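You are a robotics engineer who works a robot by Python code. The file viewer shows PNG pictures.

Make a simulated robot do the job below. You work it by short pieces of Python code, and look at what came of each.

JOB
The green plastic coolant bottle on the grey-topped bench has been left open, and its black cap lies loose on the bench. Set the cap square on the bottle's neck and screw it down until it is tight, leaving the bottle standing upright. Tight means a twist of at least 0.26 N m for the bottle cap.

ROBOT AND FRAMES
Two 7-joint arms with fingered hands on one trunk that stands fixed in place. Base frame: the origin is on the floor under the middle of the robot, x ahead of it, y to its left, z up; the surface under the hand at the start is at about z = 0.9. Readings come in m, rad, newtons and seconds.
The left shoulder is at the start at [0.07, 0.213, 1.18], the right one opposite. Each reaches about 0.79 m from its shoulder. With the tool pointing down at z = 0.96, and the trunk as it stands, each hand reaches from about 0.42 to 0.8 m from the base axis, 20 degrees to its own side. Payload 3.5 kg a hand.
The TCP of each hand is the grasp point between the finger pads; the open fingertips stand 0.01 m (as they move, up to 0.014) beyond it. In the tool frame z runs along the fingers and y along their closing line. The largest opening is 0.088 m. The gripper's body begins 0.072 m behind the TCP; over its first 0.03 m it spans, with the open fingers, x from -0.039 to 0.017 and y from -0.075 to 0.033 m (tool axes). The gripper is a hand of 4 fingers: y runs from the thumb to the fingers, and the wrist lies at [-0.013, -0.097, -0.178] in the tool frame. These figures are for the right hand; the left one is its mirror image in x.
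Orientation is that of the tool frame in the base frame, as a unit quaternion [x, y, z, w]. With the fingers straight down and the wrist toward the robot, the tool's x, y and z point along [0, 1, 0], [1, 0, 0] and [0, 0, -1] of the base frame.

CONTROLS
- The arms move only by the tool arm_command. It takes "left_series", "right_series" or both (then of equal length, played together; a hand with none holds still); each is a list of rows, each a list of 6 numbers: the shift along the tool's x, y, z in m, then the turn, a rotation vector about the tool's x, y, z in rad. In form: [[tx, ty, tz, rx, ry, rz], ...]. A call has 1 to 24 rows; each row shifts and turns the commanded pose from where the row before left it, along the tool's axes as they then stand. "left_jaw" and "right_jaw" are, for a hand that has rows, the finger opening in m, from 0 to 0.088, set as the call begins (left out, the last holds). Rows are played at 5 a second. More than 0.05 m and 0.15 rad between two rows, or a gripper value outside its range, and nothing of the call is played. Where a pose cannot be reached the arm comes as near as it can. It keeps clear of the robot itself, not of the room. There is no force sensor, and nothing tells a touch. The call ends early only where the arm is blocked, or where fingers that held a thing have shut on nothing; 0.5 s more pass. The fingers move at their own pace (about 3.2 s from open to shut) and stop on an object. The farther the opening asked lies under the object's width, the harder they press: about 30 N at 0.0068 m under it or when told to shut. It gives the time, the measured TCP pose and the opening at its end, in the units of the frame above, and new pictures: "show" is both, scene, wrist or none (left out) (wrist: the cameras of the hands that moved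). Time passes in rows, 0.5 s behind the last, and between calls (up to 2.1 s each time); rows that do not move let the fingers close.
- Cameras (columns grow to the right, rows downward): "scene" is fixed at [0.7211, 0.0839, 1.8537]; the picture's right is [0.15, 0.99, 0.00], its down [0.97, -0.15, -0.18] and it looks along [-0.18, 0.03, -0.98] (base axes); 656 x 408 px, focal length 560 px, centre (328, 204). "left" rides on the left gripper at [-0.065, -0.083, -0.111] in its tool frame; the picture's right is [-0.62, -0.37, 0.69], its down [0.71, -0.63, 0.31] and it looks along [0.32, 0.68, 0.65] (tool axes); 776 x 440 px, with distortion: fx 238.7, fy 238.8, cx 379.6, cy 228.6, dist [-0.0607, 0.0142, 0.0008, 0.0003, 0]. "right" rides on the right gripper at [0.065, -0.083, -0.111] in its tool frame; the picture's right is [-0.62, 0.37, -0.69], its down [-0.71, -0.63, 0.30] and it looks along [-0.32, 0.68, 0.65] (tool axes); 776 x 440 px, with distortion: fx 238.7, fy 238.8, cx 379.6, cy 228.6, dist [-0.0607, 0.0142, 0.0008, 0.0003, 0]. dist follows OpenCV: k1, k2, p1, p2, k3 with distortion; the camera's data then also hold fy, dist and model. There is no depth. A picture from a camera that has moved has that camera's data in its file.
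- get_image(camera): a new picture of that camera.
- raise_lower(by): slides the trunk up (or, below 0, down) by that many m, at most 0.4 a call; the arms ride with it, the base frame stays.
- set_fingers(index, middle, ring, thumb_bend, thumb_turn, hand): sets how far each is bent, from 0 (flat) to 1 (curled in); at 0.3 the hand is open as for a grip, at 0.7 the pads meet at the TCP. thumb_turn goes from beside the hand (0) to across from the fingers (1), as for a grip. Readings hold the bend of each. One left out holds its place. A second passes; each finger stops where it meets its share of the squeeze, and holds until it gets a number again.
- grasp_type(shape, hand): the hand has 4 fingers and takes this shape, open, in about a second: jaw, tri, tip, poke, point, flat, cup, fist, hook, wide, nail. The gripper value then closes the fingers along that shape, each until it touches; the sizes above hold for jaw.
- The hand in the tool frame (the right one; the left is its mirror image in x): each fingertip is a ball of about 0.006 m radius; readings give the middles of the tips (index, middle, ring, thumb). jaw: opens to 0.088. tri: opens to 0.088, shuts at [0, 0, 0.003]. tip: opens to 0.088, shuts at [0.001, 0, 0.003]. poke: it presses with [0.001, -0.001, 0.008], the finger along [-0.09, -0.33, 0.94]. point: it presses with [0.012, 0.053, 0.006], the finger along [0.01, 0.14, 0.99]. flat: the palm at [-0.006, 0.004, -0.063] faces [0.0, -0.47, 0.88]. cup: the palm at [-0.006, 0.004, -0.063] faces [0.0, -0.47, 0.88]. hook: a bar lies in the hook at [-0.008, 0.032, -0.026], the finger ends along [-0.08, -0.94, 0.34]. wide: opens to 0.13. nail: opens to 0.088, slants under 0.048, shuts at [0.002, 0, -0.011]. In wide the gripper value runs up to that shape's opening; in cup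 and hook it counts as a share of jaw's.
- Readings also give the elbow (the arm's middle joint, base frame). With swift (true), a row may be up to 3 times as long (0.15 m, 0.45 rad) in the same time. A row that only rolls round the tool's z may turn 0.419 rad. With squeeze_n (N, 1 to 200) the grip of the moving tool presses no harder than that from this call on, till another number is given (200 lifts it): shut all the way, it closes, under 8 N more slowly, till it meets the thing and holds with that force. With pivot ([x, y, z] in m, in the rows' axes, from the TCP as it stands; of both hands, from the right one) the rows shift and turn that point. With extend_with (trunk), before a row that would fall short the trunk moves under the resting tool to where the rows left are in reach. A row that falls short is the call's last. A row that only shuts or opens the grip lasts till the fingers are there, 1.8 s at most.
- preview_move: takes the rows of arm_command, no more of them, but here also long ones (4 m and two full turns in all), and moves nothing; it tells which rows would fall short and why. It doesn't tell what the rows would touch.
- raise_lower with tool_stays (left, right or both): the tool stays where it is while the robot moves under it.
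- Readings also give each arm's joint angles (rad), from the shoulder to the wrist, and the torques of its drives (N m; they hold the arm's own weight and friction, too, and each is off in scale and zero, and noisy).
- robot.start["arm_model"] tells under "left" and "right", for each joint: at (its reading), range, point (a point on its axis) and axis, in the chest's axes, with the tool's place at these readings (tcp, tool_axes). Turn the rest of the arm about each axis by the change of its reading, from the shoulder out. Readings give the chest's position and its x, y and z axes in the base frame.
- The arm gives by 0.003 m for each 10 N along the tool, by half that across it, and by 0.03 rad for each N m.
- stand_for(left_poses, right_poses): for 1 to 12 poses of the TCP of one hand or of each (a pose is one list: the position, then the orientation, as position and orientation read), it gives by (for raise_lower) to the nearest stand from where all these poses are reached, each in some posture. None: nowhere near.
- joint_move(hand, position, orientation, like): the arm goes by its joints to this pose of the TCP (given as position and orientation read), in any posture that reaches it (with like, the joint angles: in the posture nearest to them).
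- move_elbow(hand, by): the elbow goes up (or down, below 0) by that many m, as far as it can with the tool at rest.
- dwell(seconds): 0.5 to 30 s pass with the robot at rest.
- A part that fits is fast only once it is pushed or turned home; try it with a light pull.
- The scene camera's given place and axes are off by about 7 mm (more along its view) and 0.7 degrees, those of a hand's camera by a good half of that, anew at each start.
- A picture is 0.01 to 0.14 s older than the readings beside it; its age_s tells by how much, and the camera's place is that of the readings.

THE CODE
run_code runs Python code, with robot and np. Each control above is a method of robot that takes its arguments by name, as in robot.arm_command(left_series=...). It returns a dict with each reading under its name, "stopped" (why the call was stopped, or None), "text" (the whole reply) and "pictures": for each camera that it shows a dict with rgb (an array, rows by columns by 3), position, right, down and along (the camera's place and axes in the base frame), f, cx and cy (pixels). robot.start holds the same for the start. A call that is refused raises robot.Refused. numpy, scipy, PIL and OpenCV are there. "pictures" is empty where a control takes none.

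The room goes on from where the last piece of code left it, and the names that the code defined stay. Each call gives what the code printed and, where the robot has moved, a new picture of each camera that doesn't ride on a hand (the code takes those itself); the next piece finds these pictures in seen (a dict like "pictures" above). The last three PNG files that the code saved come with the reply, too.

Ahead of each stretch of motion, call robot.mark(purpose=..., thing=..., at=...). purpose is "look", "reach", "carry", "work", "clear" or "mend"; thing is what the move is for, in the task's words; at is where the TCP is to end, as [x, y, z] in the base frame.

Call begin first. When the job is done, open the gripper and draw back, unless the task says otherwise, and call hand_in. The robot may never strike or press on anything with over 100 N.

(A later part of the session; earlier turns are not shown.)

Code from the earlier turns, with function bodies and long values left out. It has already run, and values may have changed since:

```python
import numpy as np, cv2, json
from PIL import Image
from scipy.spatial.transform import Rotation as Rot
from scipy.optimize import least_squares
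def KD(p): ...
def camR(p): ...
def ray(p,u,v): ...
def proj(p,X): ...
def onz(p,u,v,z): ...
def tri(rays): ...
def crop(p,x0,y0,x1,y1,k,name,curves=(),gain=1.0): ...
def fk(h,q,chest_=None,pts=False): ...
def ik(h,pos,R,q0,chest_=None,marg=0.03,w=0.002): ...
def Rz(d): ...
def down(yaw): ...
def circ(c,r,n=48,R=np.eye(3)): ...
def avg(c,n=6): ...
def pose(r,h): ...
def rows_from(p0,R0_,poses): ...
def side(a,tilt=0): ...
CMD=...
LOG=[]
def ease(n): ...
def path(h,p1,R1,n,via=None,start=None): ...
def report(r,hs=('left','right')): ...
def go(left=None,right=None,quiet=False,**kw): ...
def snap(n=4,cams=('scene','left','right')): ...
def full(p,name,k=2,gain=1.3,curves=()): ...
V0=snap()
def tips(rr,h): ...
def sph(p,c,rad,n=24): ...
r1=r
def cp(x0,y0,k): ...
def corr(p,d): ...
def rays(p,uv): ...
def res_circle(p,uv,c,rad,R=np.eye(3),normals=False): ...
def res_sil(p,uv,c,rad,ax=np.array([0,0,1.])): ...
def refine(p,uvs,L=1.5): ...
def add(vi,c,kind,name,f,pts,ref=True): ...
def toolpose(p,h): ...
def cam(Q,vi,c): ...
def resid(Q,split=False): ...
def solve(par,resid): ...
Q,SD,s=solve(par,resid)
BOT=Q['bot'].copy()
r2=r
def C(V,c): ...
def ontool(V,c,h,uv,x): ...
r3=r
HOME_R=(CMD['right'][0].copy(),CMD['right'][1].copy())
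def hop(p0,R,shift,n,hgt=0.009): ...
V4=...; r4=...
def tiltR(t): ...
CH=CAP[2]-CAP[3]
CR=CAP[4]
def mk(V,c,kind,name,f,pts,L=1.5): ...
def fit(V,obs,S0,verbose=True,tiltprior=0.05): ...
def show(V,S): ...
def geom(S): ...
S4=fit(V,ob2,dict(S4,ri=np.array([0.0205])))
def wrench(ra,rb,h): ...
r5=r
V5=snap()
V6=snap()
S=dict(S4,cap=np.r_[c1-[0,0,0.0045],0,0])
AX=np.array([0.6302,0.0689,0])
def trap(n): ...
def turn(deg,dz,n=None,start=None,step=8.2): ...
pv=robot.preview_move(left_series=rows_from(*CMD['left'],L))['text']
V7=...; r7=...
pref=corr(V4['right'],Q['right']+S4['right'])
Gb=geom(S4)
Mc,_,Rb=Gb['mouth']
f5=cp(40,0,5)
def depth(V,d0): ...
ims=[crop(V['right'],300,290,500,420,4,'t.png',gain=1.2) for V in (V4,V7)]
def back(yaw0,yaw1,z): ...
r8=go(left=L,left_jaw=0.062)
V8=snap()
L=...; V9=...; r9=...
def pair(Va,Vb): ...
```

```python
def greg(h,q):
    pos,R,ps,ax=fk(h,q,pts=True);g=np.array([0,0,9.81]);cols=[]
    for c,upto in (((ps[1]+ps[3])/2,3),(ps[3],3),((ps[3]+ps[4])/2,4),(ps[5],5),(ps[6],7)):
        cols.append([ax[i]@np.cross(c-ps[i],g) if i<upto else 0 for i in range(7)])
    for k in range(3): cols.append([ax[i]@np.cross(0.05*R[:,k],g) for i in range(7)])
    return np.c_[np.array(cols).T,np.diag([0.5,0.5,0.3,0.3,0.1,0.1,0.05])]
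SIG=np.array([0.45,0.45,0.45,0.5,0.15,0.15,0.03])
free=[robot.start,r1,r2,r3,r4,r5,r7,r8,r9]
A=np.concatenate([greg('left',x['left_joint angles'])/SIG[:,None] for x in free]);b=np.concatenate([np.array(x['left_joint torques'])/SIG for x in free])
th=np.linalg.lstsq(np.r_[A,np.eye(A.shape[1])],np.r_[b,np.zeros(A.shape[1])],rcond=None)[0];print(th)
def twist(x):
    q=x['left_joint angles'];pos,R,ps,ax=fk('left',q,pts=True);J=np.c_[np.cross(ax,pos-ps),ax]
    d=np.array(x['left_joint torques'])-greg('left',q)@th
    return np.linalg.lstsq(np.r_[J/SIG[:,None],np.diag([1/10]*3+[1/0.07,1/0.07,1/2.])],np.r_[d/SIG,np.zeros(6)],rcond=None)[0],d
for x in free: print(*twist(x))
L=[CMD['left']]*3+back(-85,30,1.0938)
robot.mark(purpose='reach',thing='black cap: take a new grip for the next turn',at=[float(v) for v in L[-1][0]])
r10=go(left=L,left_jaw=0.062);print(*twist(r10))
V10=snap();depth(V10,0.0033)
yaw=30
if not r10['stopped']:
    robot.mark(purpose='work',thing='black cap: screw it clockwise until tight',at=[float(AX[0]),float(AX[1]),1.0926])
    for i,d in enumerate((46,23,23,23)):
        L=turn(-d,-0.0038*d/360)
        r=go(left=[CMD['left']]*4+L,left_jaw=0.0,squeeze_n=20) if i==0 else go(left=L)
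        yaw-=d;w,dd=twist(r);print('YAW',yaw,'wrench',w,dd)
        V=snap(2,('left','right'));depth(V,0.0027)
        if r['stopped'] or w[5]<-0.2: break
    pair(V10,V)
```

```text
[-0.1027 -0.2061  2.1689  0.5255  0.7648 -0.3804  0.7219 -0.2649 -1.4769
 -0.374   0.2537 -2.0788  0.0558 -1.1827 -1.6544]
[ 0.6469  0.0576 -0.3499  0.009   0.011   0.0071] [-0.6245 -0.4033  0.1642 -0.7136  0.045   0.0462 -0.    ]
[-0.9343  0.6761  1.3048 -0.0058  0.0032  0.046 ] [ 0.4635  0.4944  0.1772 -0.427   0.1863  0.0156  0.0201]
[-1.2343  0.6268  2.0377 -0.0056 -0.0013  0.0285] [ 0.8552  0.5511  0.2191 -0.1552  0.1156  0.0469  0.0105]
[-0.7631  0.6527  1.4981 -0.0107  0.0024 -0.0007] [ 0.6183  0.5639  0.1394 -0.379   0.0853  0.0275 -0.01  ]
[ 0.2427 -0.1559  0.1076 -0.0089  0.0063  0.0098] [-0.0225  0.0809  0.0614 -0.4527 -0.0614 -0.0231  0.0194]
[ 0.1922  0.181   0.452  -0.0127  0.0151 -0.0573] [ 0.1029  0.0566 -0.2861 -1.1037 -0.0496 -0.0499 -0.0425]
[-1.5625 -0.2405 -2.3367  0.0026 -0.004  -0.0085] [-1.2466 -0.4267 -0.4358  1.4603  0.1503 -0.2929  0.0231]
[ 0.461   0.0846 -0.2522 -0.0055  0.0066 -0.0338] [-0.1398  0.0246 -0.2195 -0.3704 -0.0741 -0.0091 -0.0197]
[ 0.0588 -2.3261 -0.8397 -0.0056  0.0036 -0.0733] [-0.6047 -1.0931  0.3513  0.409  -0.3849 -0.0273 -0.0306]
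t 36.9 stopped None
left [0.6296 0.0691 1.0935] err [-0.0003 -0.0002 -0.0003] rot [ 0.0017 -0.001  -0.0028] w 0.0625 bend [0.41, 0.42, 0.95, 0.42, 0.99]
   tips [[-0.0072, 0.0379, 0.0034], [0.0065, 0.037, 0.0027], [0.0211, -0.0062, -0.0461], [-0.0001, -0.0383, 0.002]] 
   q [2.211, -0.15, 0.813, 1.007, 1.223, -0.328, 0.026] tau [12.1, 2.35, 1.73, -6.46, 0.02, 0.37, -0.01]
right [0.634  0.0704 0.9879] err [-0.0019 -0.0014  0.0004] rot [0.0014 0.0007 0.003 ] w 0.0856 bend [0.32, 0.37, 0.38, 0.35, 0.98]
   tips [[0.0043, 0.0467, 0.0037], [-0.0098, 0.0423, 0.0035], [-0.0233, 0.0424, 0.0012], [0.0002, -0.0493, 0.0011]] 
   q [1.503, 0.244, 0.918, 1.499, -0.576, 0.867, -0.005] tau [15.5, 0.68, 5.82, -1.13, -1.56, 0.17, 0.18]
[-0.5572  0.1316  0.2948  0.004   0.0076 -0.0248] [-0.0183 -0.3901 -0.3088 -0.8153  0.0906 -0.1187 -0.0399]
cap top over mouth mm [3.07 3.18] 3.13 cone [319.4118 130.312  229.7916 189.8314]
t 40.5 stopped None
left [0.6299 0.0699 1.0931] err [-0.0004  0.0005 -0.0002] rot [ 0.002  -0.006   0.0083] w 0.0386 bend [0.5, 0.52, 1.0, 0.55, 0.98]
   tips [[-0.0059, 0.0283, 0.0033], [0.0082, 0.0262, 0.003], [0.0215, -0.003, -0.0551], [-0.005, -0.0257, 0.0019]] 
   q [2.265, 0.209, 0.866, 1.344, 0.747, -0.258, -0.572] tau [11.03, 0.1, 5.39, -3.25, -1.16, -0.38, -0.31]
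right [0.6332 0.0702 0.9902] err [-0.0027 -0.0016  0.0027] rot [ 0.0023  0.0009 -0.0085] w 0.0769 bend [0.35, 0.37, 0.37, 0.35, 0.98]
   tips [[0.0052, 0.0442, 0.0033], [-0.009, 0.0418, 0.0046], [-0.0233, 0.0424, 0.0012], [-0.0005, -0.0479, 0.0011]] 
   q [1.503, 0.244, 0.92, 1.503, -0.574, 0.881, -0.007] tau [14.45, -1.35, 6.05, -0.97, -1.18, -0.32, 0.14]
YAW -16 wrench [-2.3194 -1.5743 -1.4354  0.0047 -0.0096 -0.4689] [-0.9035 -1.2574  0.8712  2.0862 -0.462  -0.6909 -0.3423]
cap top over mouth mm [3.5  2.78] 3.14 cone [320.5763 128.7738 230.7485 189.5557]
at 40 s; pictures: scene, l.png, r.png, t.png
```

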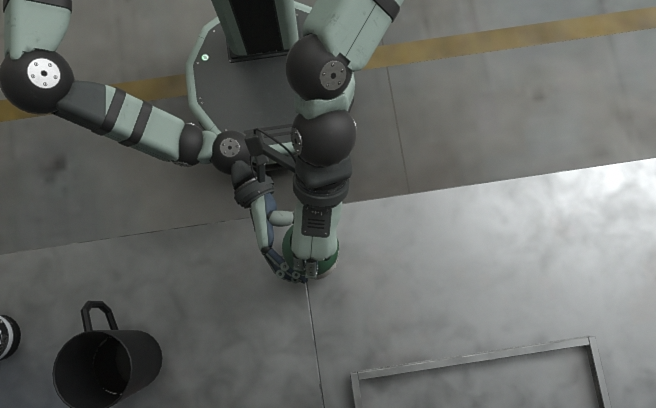

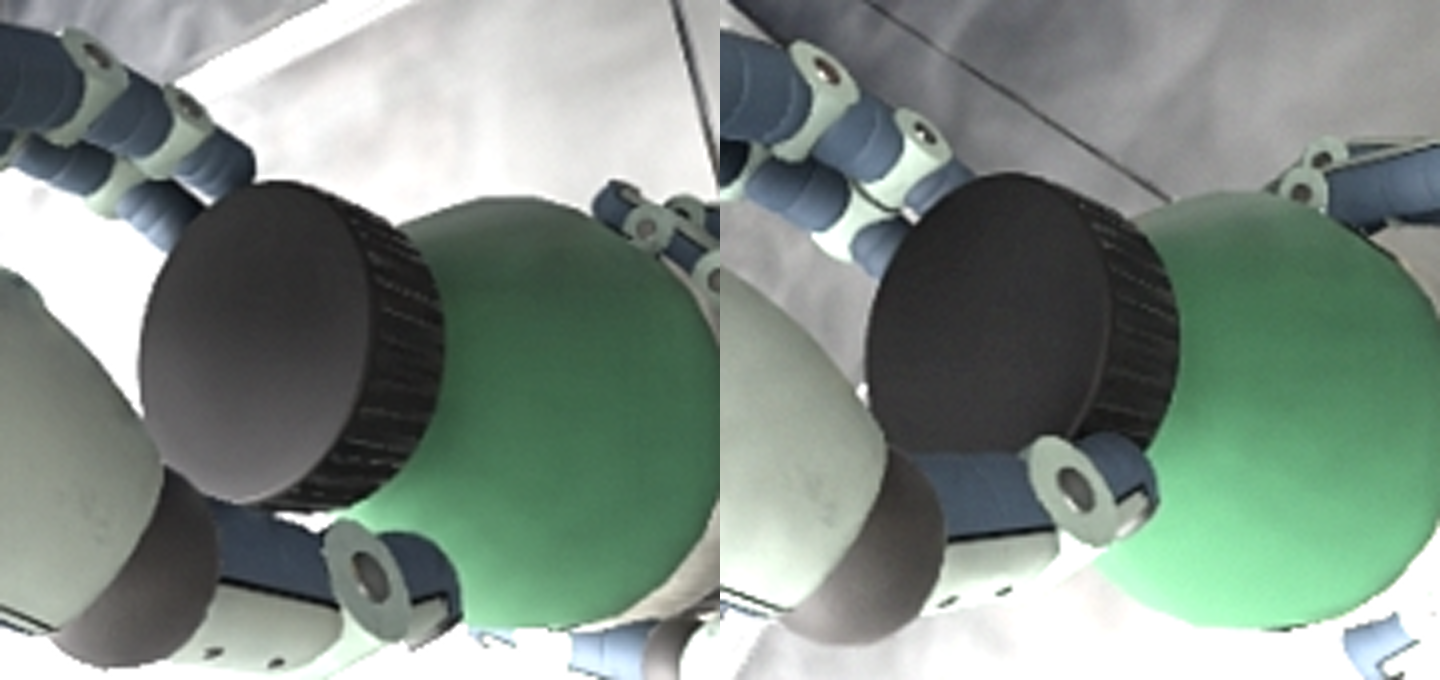

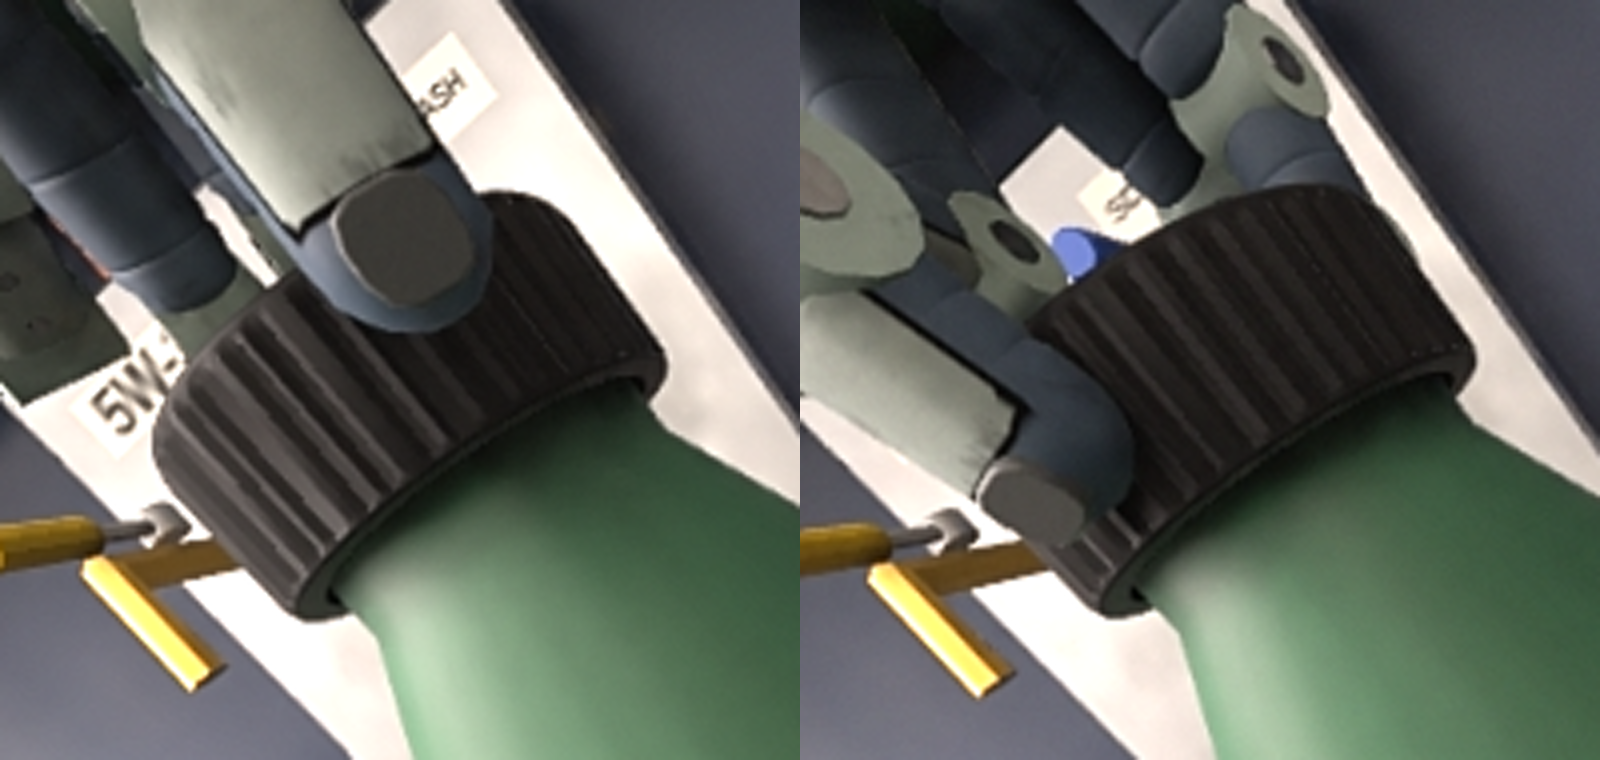

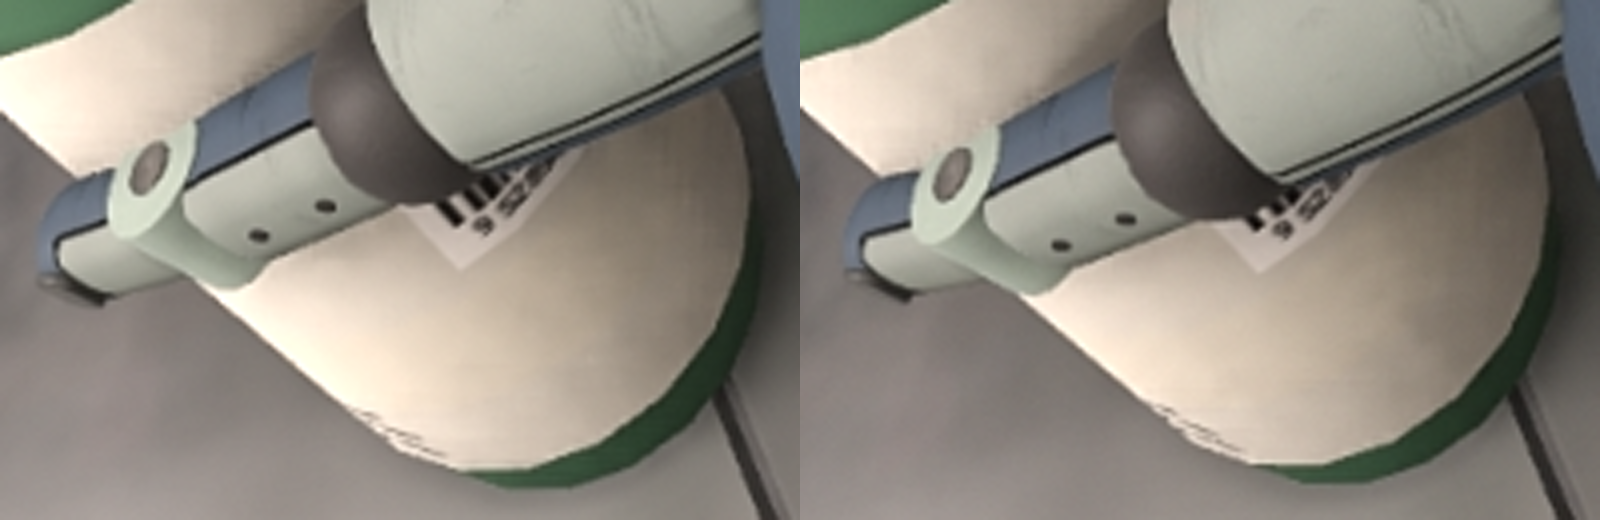

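```python
V11=snap();r11=r;V=V11
fl=lambda X,Y:cp(320,190,4)(X-720,Y);fr=lambda X,Y:cp(130,10,4)(X-800,Y);f=cp(0,0,2)
ob=[mk(V,'left','circ','captop',fl,[(866,350),(1010,171),(1045,181),(877,425)]),
mk(V,'left','circ','capbot',fl,[(1180,340),(1165,270),(1170,410),(1140,235)]),
mk(V,'left','circ','shoulder',fl,[(1245,191),(1190,200),(1215,625),(1140,595)]),
mk(V,'right','circ','captop',fr,[(1200,207),(1150,230),(1290,184),(1370,208)]),
mk(V,'right','circ','capbot',fr,[(1476,360),(1467,383),(1110,618),(1130,615)]),
mk(V,'right','sil','capside',fr,[(1445,308)]),
mk(V,'right','sil','neck',fr,[(1465,410),(1158,623)]),
mk(V,'right','circ','labtop',f,[(620,600),(700,556),(770,492),(812,434)],L=2.5),
mk(V,'right','sil','body',f,[(610,637),(750,758),(846,434)],L=2.5),
mk(V,'right','circ','labbot',f,[(880,808),(940,775),(975,715)],L=2.5)]
S11=fit(V,ob,{'cap':np.r_[S4['bot'][:2],1.099,0,0],'bot':S4['bot'].copy(),'sh':S4['sh'].copy()})
print('cap - mouth',S11['cap']-S11['bot'])
show(V11,S11)
for nm,Vv,rr in (('7',V7,r7),('8',V8,r8),('9',V9,r9),('10',V10,r10),('11',V11,r11)):
    c=[l[1] for l in LOG if l[0] is rr][0]
    print(nm,[Rot.from_matrix(toolpose(Vv[h],h)[1]@c[h][1].T).as_rotvec() for h in('left','right')],toolpose(Vv['right'],'right')[0])
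```

```text
cap [ 0.6297  0.0667  1.098   0.0212 -0.018 ] [0.0006 0.0008 0.0007 0.0071 0.008 ]
bot [ 0.629   0.0671  1.0959  0.003  -0.0067] [0.0009 0.0009 0.0008 0.0031 0.0046]
sh [1.0294] [0.0007]
left [-0.0007  0.0005 -0.0002 -0.0001  0.0002  0.0004] [0.0006 0.0007 0.0008 0.0019 0.0019 0.0019]
right [ 0.0009 -0.      0.0001  0.0003 -0.0002 -0.0008] [0.0007 0.0006 0.0006 0.0019 0.0019 0.0019]
('left', 'circ', 'captop') [-0.7 -0.2 -0.5  0.9]
('left', 'circ', 'capbot') [ 0.1  0.8 -0.5 -0.3]
('left', 'circ', 'shoulder') [ 0.9 -0.   0.3 -0.3]
('right', 'circ', 'captop') [ 0.2  0.5 -1.3  1.9]
('right', 'circ', 'capbot') [-1.3 -0.9  0.   0.8]
('right', 'sil', 'capside') [-0.]
('right', 'sil', 'neck') [2.2 1.7]
('right', 'circ', 'labtop') [-0.1  0.1  0.9 -0.9]
('right', 'sil', 'body') [-1.   0.4 -1.5]
('right', 'circ', 'labbot') [ 2.2 -4.3  0.3]
cap - mouth [ 0.0007 -0.0004  0.0021  0.0181 -0.0113]
7 [array([ 0.0045, -0.005 , -0.0048]), array([ 0.0011, -0.001 ,  0.0037])] [0.6343 0.0697 0.9886]
8 [array([ 0.0011,  0.0024, -0.003 ]), array([0.0034, 0.0012, 0.0034])] [0.6347 0.0697 0.9885]
9 [array([ 0.005 ,  0.0002, -0.0097]), array([0.0025, 0.0007, 0.0015])] [0.6346 0.0692 0.9887]
10 [array([-0.0009,  0.0018, -0.0037]), array([ 0.0015, -0.0007,  0.004 ])] [0.6346 0.0699 0.9885]
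11 [array([ 0.0034, -0.0049,  0.0091]), array([ 0.0022, -0.    , -0.0081])] [0.6346 0.0692 0.9888]
at 40 s; pictures: l.png, r.png
```

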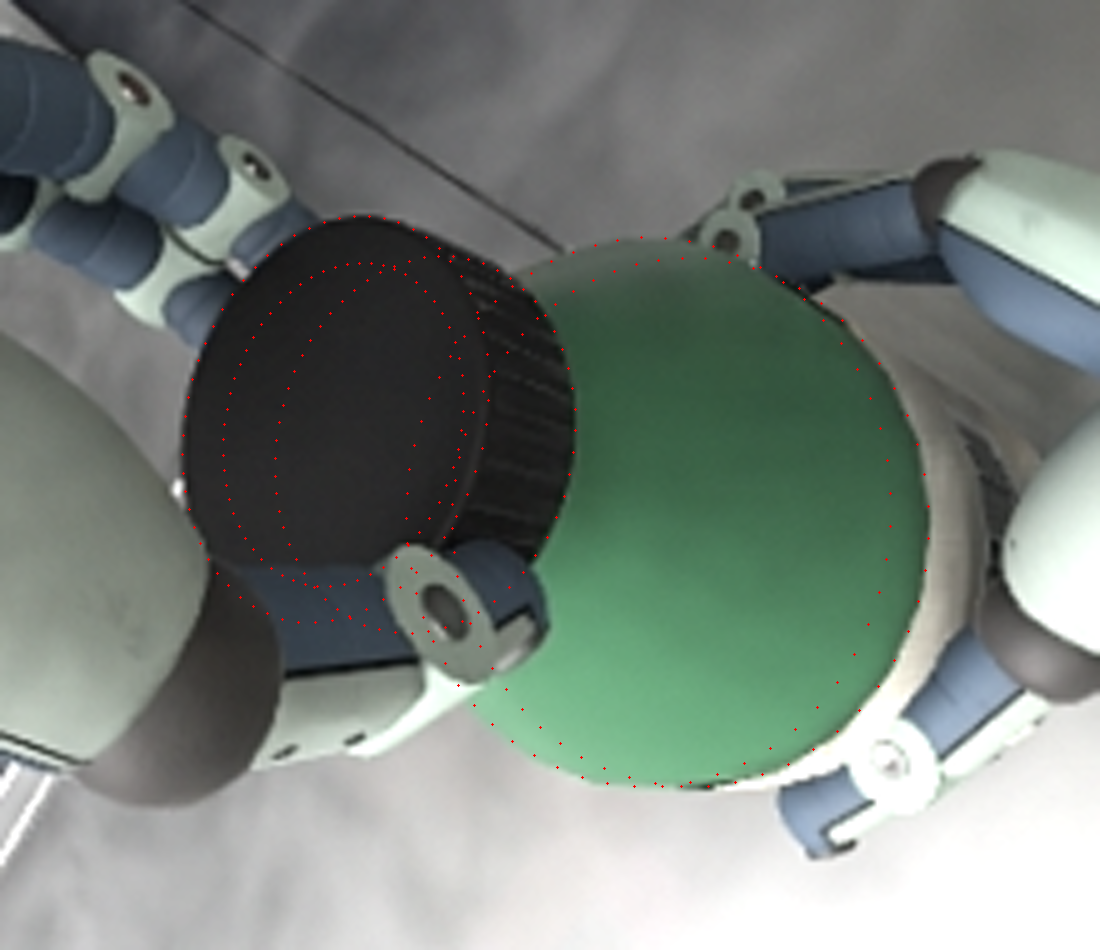

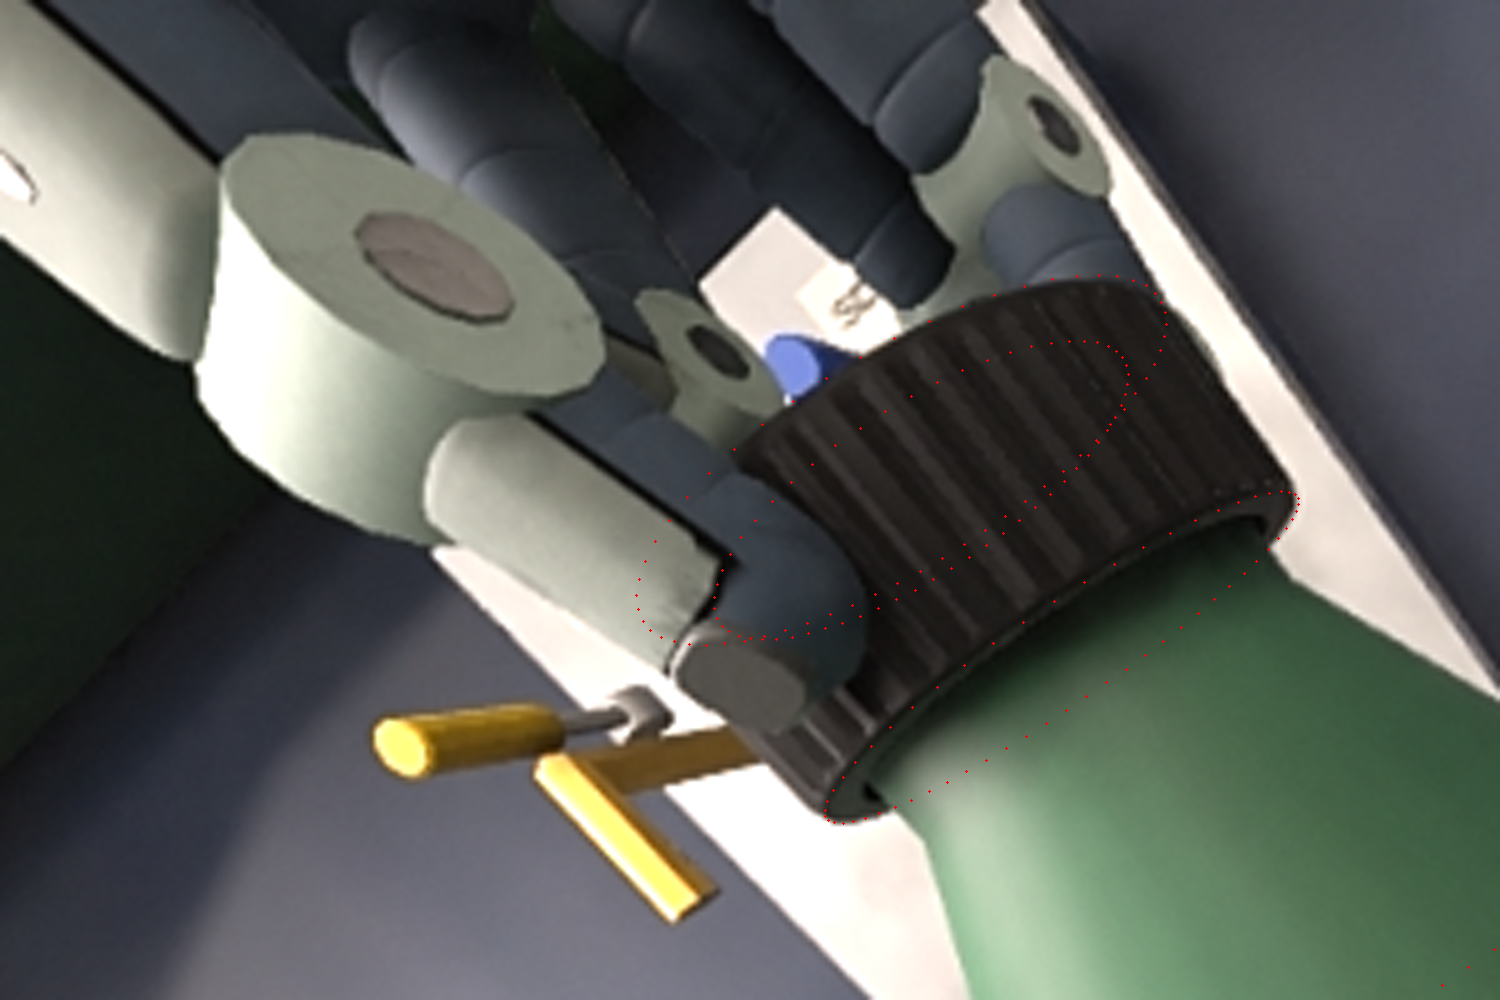

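```python
L=[CMD['left']]*2+path('left',(0.52,0.23,1.20),down(0),11,via=(0.63,0.069,1.20))
robot.mark(purpose='clear',thing='black cap, now tight',at=[0.52,0.23,1.20])
r12=go(left=L,left_jaw=0.088)
V12=snap();depth(V12,0.0027)
if not r12['stopped']:
    Rr=hop(*CMD['right'],HOME_R[0]-CMD['right'][0]+[0,0,-0.0005],13)
    robot.mark(purpose='carry',thing='capped coolant bottle back to its place',at=[float(v) for v in Rr[-1][0]])
    r13=go(right=Rr)
    V13=snap();depth(V13,0.0027)
    full(C(V13,'right'),'r.png',curves=[circ(BOT[:3]+[0,0,0.0025],CR),circ((BOT[0],BOT[1],BOT[5]),BOT[4]),circ((BOT[0],BOT[1],BOT[6]),BOT[4])])
    full(C(V13,'left'),'l.png')
```

```text
t 46.1 stopped None
left [0.522  0.2295 1.2   ] err [ 0.002  -0.0005  0.    ] rot [ 0.0014 -0.0042 -0.0057] w 0.0813 bend [0.31, 0.3, 0.95, 0.33, 0.97]
   tips [[-0.0075, 0.0494, 0.0022], [0.0065, 0.0495, 0.0027], [0.0207, -0.0064, -0.0469], [-0.0017, -0.0502, 0.0013]] 
   q [2.737, 0.623, 0.813, 1.756, 1.065, -0.326, -0.518] tau [7.74, -2.34, 5.26, -6.13, -0.61, 0.33, 0.06]
right [0.6336 0.0713 0.9886] err [-0.0023 -0.0005  0.0011] rot [0.0025 0.0014 0.0017] w 0.0784 bend [0.32, 0.37, 0.38, 0.35, 0.98]
   tips [[0.0053, 0.0483, 0.003], [-0.0099, 0.0422, 0.0044], [-0.0233, 0.0424, 0.0012], [-0.0005, -0.0479, 0.0011]] 
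   q [1.499, 0.244, 0.918, 1.496, -0.574, 0.864, -0.002] tau [15.3, -0.3, 5.9, -0.69, -1.44, 0.04, 0.1]
cap top over mouth mm [2.36 2.97] 2.67 cone [319.1928 130.7538 229.2442 189.9819]
t 49.7 stopped None
left [0.5219 0.2294 1.2002] err [ 0.0019 -0.0006  0.0002] rot [ 0.0014 -0.0042 -0.0057] w 0.0813 bend [0.31, 0.3, 0.95, 0.33, 0.97]
   tips [[-0.0075, 0.0494, 0.0022], [0.0065, 0.0495, 0.0027], [0.0207, -0.0064, -0.0469], [-0.0017, -0.0502, 0.0013]] 
   q [2.74, 0.625, 0.813, 1.756, 1.068, -0.328, -0.518] tau [7.52, -2.43, 5.03, -6.43, -0.66, 0.35, 0.01]
right [0.7253 0.0295 0.9895] err [-0.0011 -0.0001  0.0025] rot [ 0.0028 -0.0017  0.003 ] w 0.0786 bend [0.32, 0.38, 0.38, 0.35, 0.98]
   tips [[0.0033, 0.0468, 0.0029], [-0.0101, 0.0414, 0.0053], [-0.023, 0.0407, 0.001], [-0.0009, -0.0498, 0.0011]] 
   q [1.449, 0.223, 0.997, 1.086, -0.412, 0.522, 0.166] tau [17.53, -0.85, 5.73, -1.9, -1.98, 0.13, 0.12]
cap top over mouth mm [1.78 2.8 ] 2.29 cone [319.3969 131.9153 229.799  189.8169]
at 50 s; pictures: scene, r.png, l.png
```

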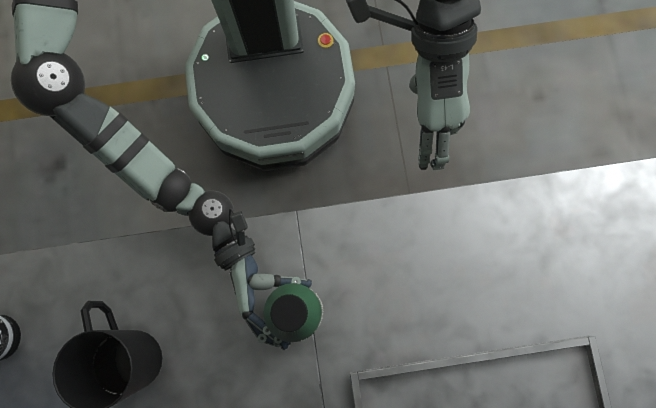

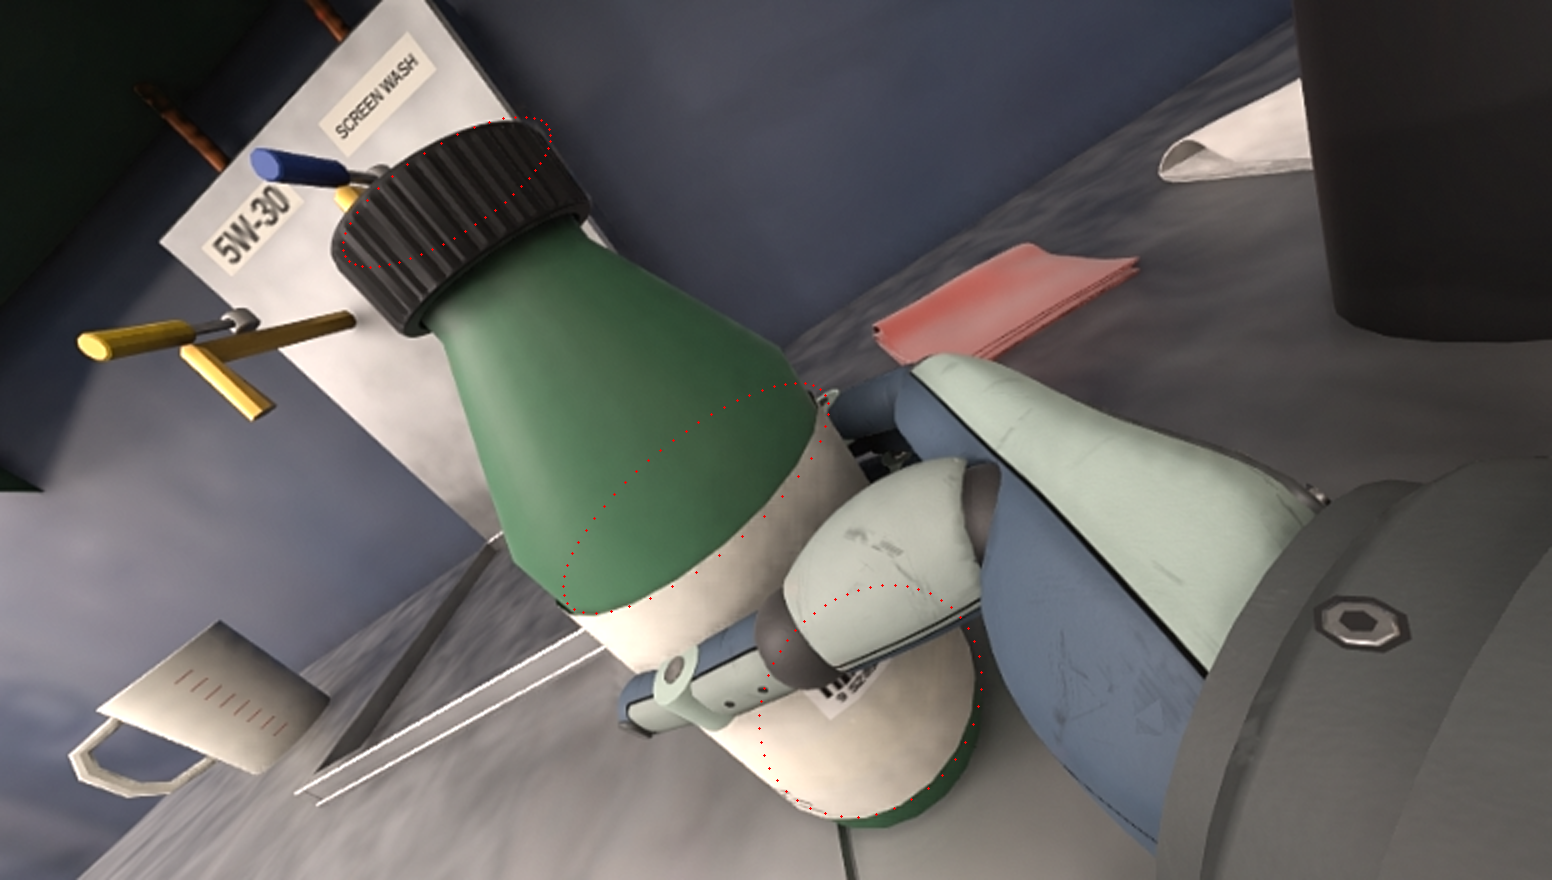

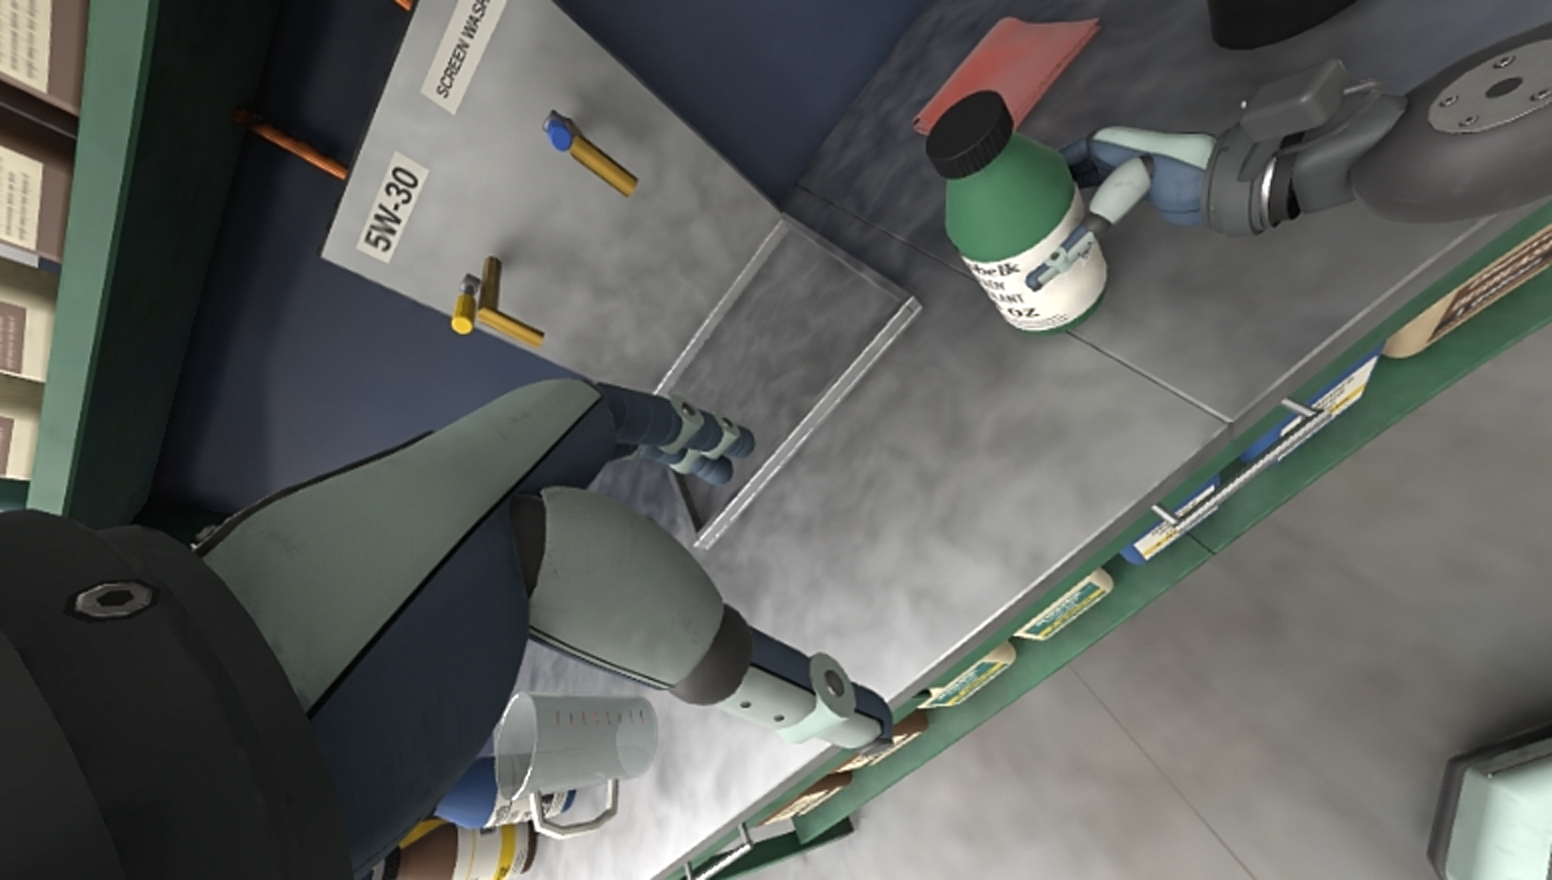

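```python
p0,Ra=CMD['right'];end=(0.60,-0.085,1.06)
Rr=[CMD['right']]*4+path('right',end,Ra,11,via=p0-0.10*Ra[:,2])
pv=robot.preview_move(right_series=rows_from(p0,Ra,Rr))['text'];print(pv)
if 'every row is in reach' in pv:
    robot.mark(purpose='clear',thing='capped coolant bottle',at=list(end))
    r14=go(right=Rr,right_jaw=0.13)
    V14=snap()
    cs=[circ(BOT[:3]+[0,0,0.0025],CR),circ((BOT[0],BOT[1],BOT[5]),BOT[4]),circ((BOT[0],BOT[1],BOT[6]),BOT[4])]
    full(C(V14,'right'),'r.png',curves=cs);full(C(V14,'left'),'l.png')
    Image.fromarray(np.concatenate([V0['scene']['rgb'][200:],V14['scene']['rgb'][200:]]).astype(np.uint8)).resize((1312,832)).save('s.png')
```

```text
every row is in reach
right fingertips at the last pose, as now bent (base frame): [[0.641, -0.106, 1.065], [0.636, -0.102, 1.051], [0.633, -0.107, 1.037], [0.556, -0.059, 1.06]]
t 57.1 stopped None
left [0.522  0.2271 1.1995] err [ 0.002  -0.0029 -0.0005] rot [ 0.0014 -0.0042 -0.0057] w 0.0813 bend [0.31, 0.3, 0.95, 0.33, 0.97]
   tips [[-0.0075, 0.0494, 0.0022], [0.0065, 0.0495, 0.0027], [0.0207, -0.0064, -0.0469], [-0.0017, -0.0502, 0.0013]] 
   q [2.733, 0.627, 0.812, 1.758, 1.063, -0.323, -0.517] tau [7.57, -2.46, 5.07, -6.19, -0.61, 0.35, 0.03]
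right [ 0.5963 -0.0851  1.061 ] err [-0.0037 -0.0001  0.001 ] rot [0.0038 0.0021 0.0028] w 0.1299 bend [0.14, 0.15, 0.12, 0.0, 1.0]
   tips [[0.0051, 0.0698, -0.0129], [-0.0089, 0.0705, -0.0106], [-0.0231, 0.0705, -0.0139], [-0.0002, -0.0707, -0.0126]] 
   q [1.733, 0.801, 0.845, 1.97, -0.602, 0.693, -0.148] tau [12.39, -0.43, 5.77, -0.07, -1.34, -0.08, 0.01]
at 58 s; pictures: scene, r.png, l.png, s.png
```

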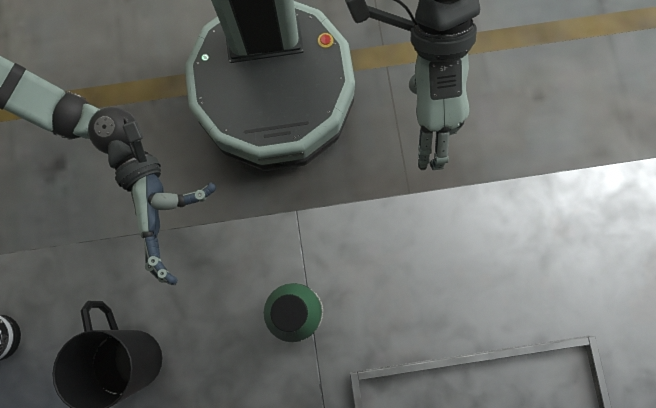

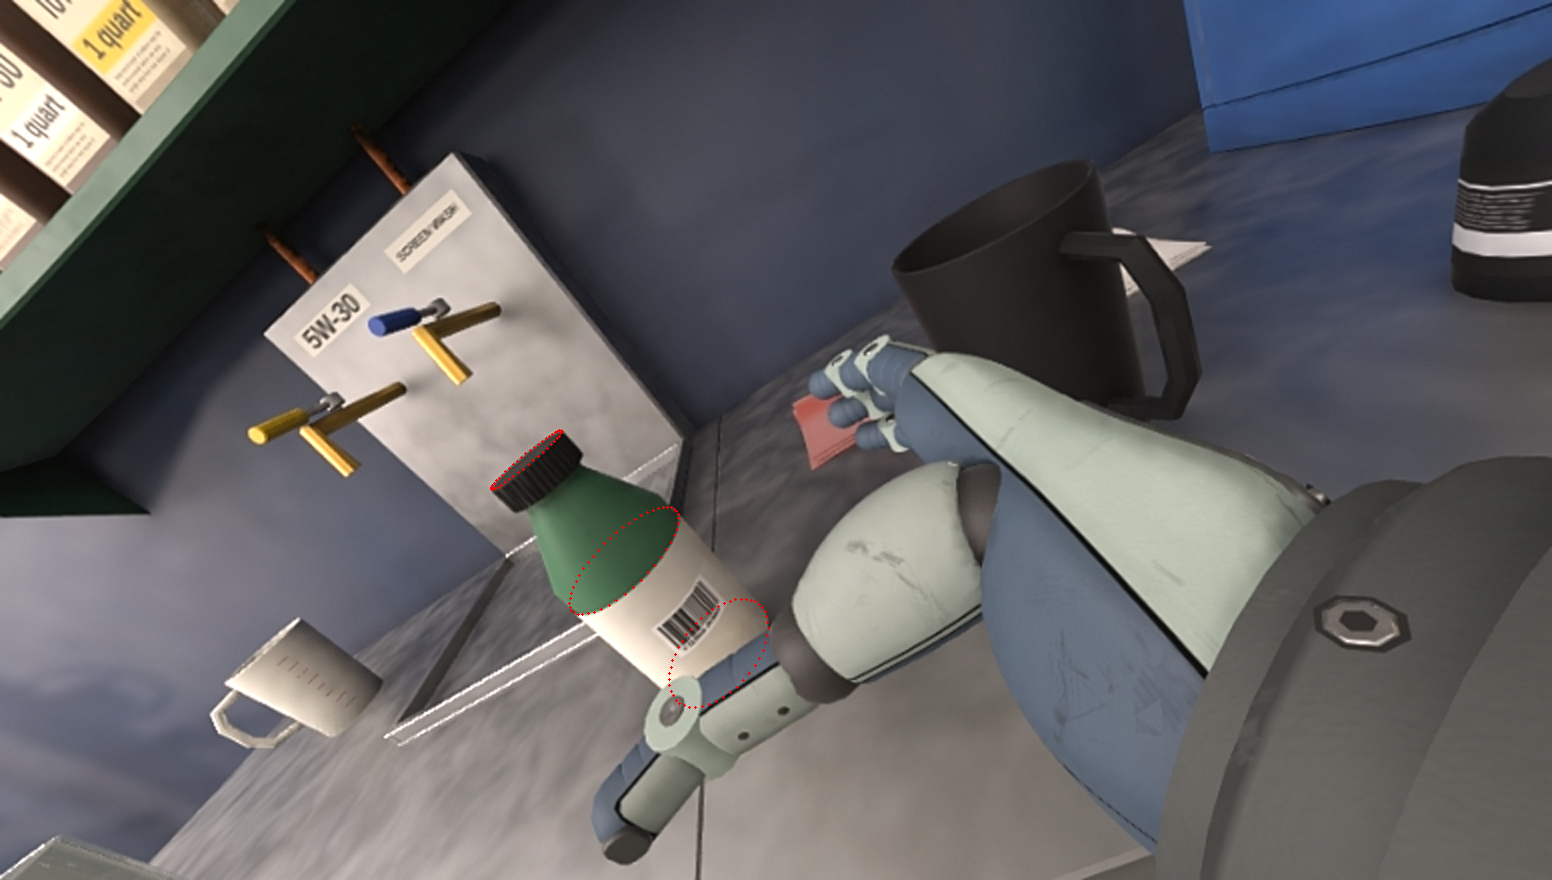

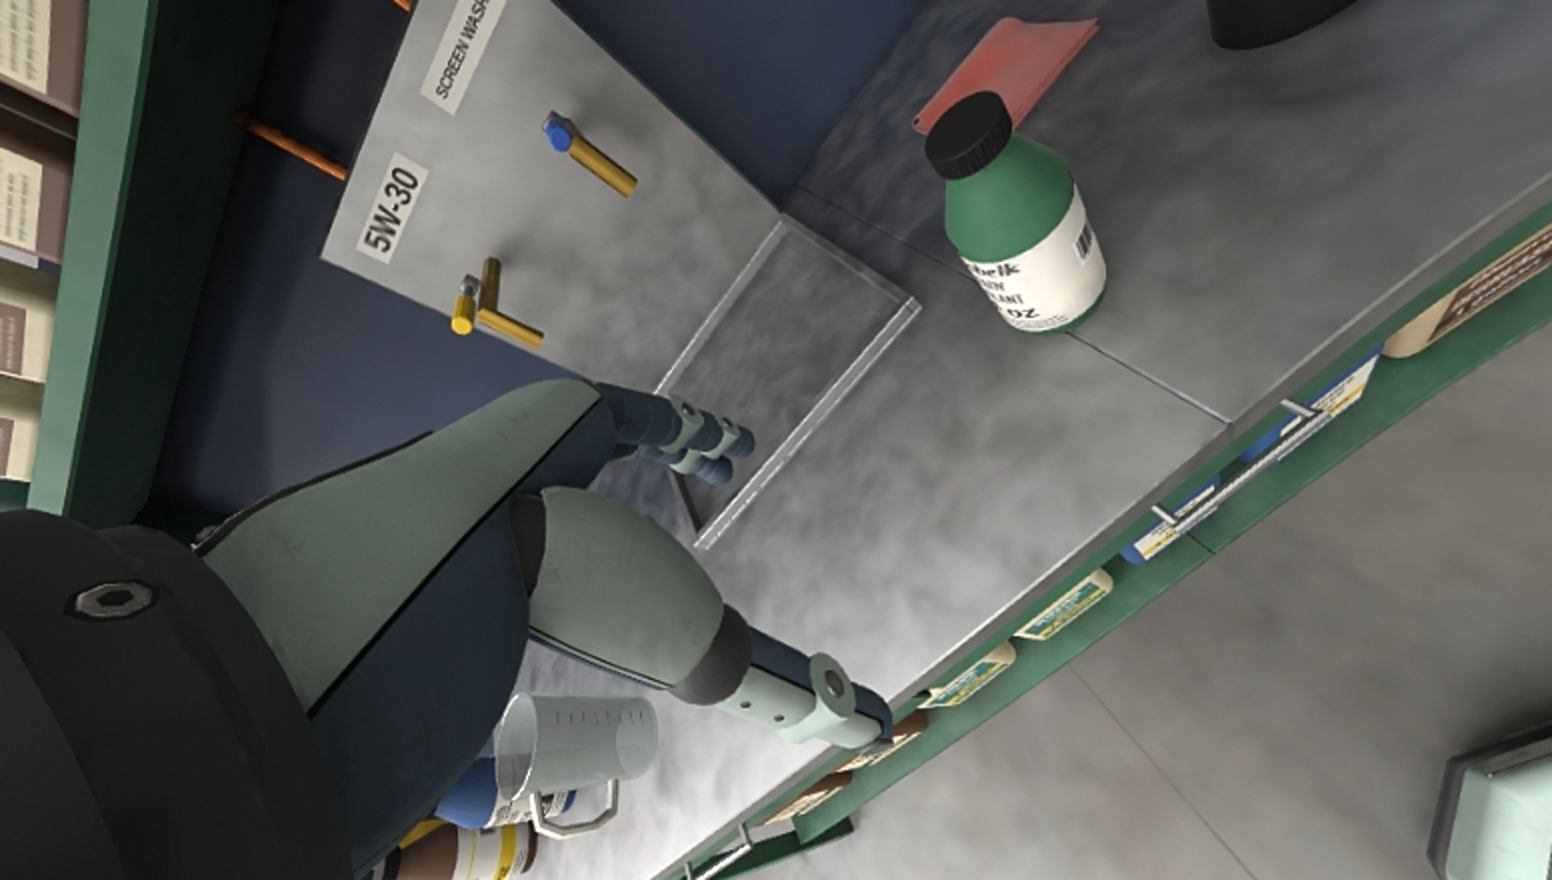

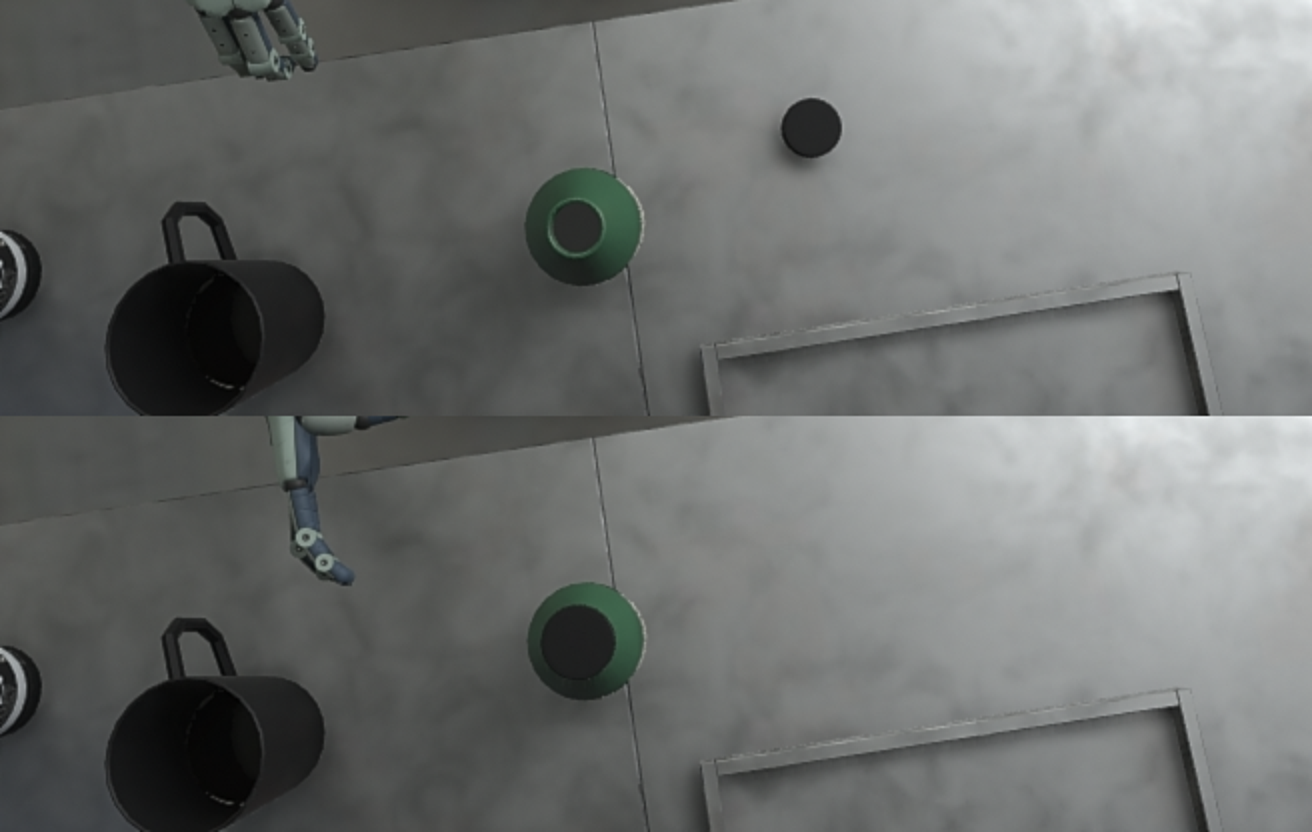

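Request:
hand_in()

```text
Handed in.
```

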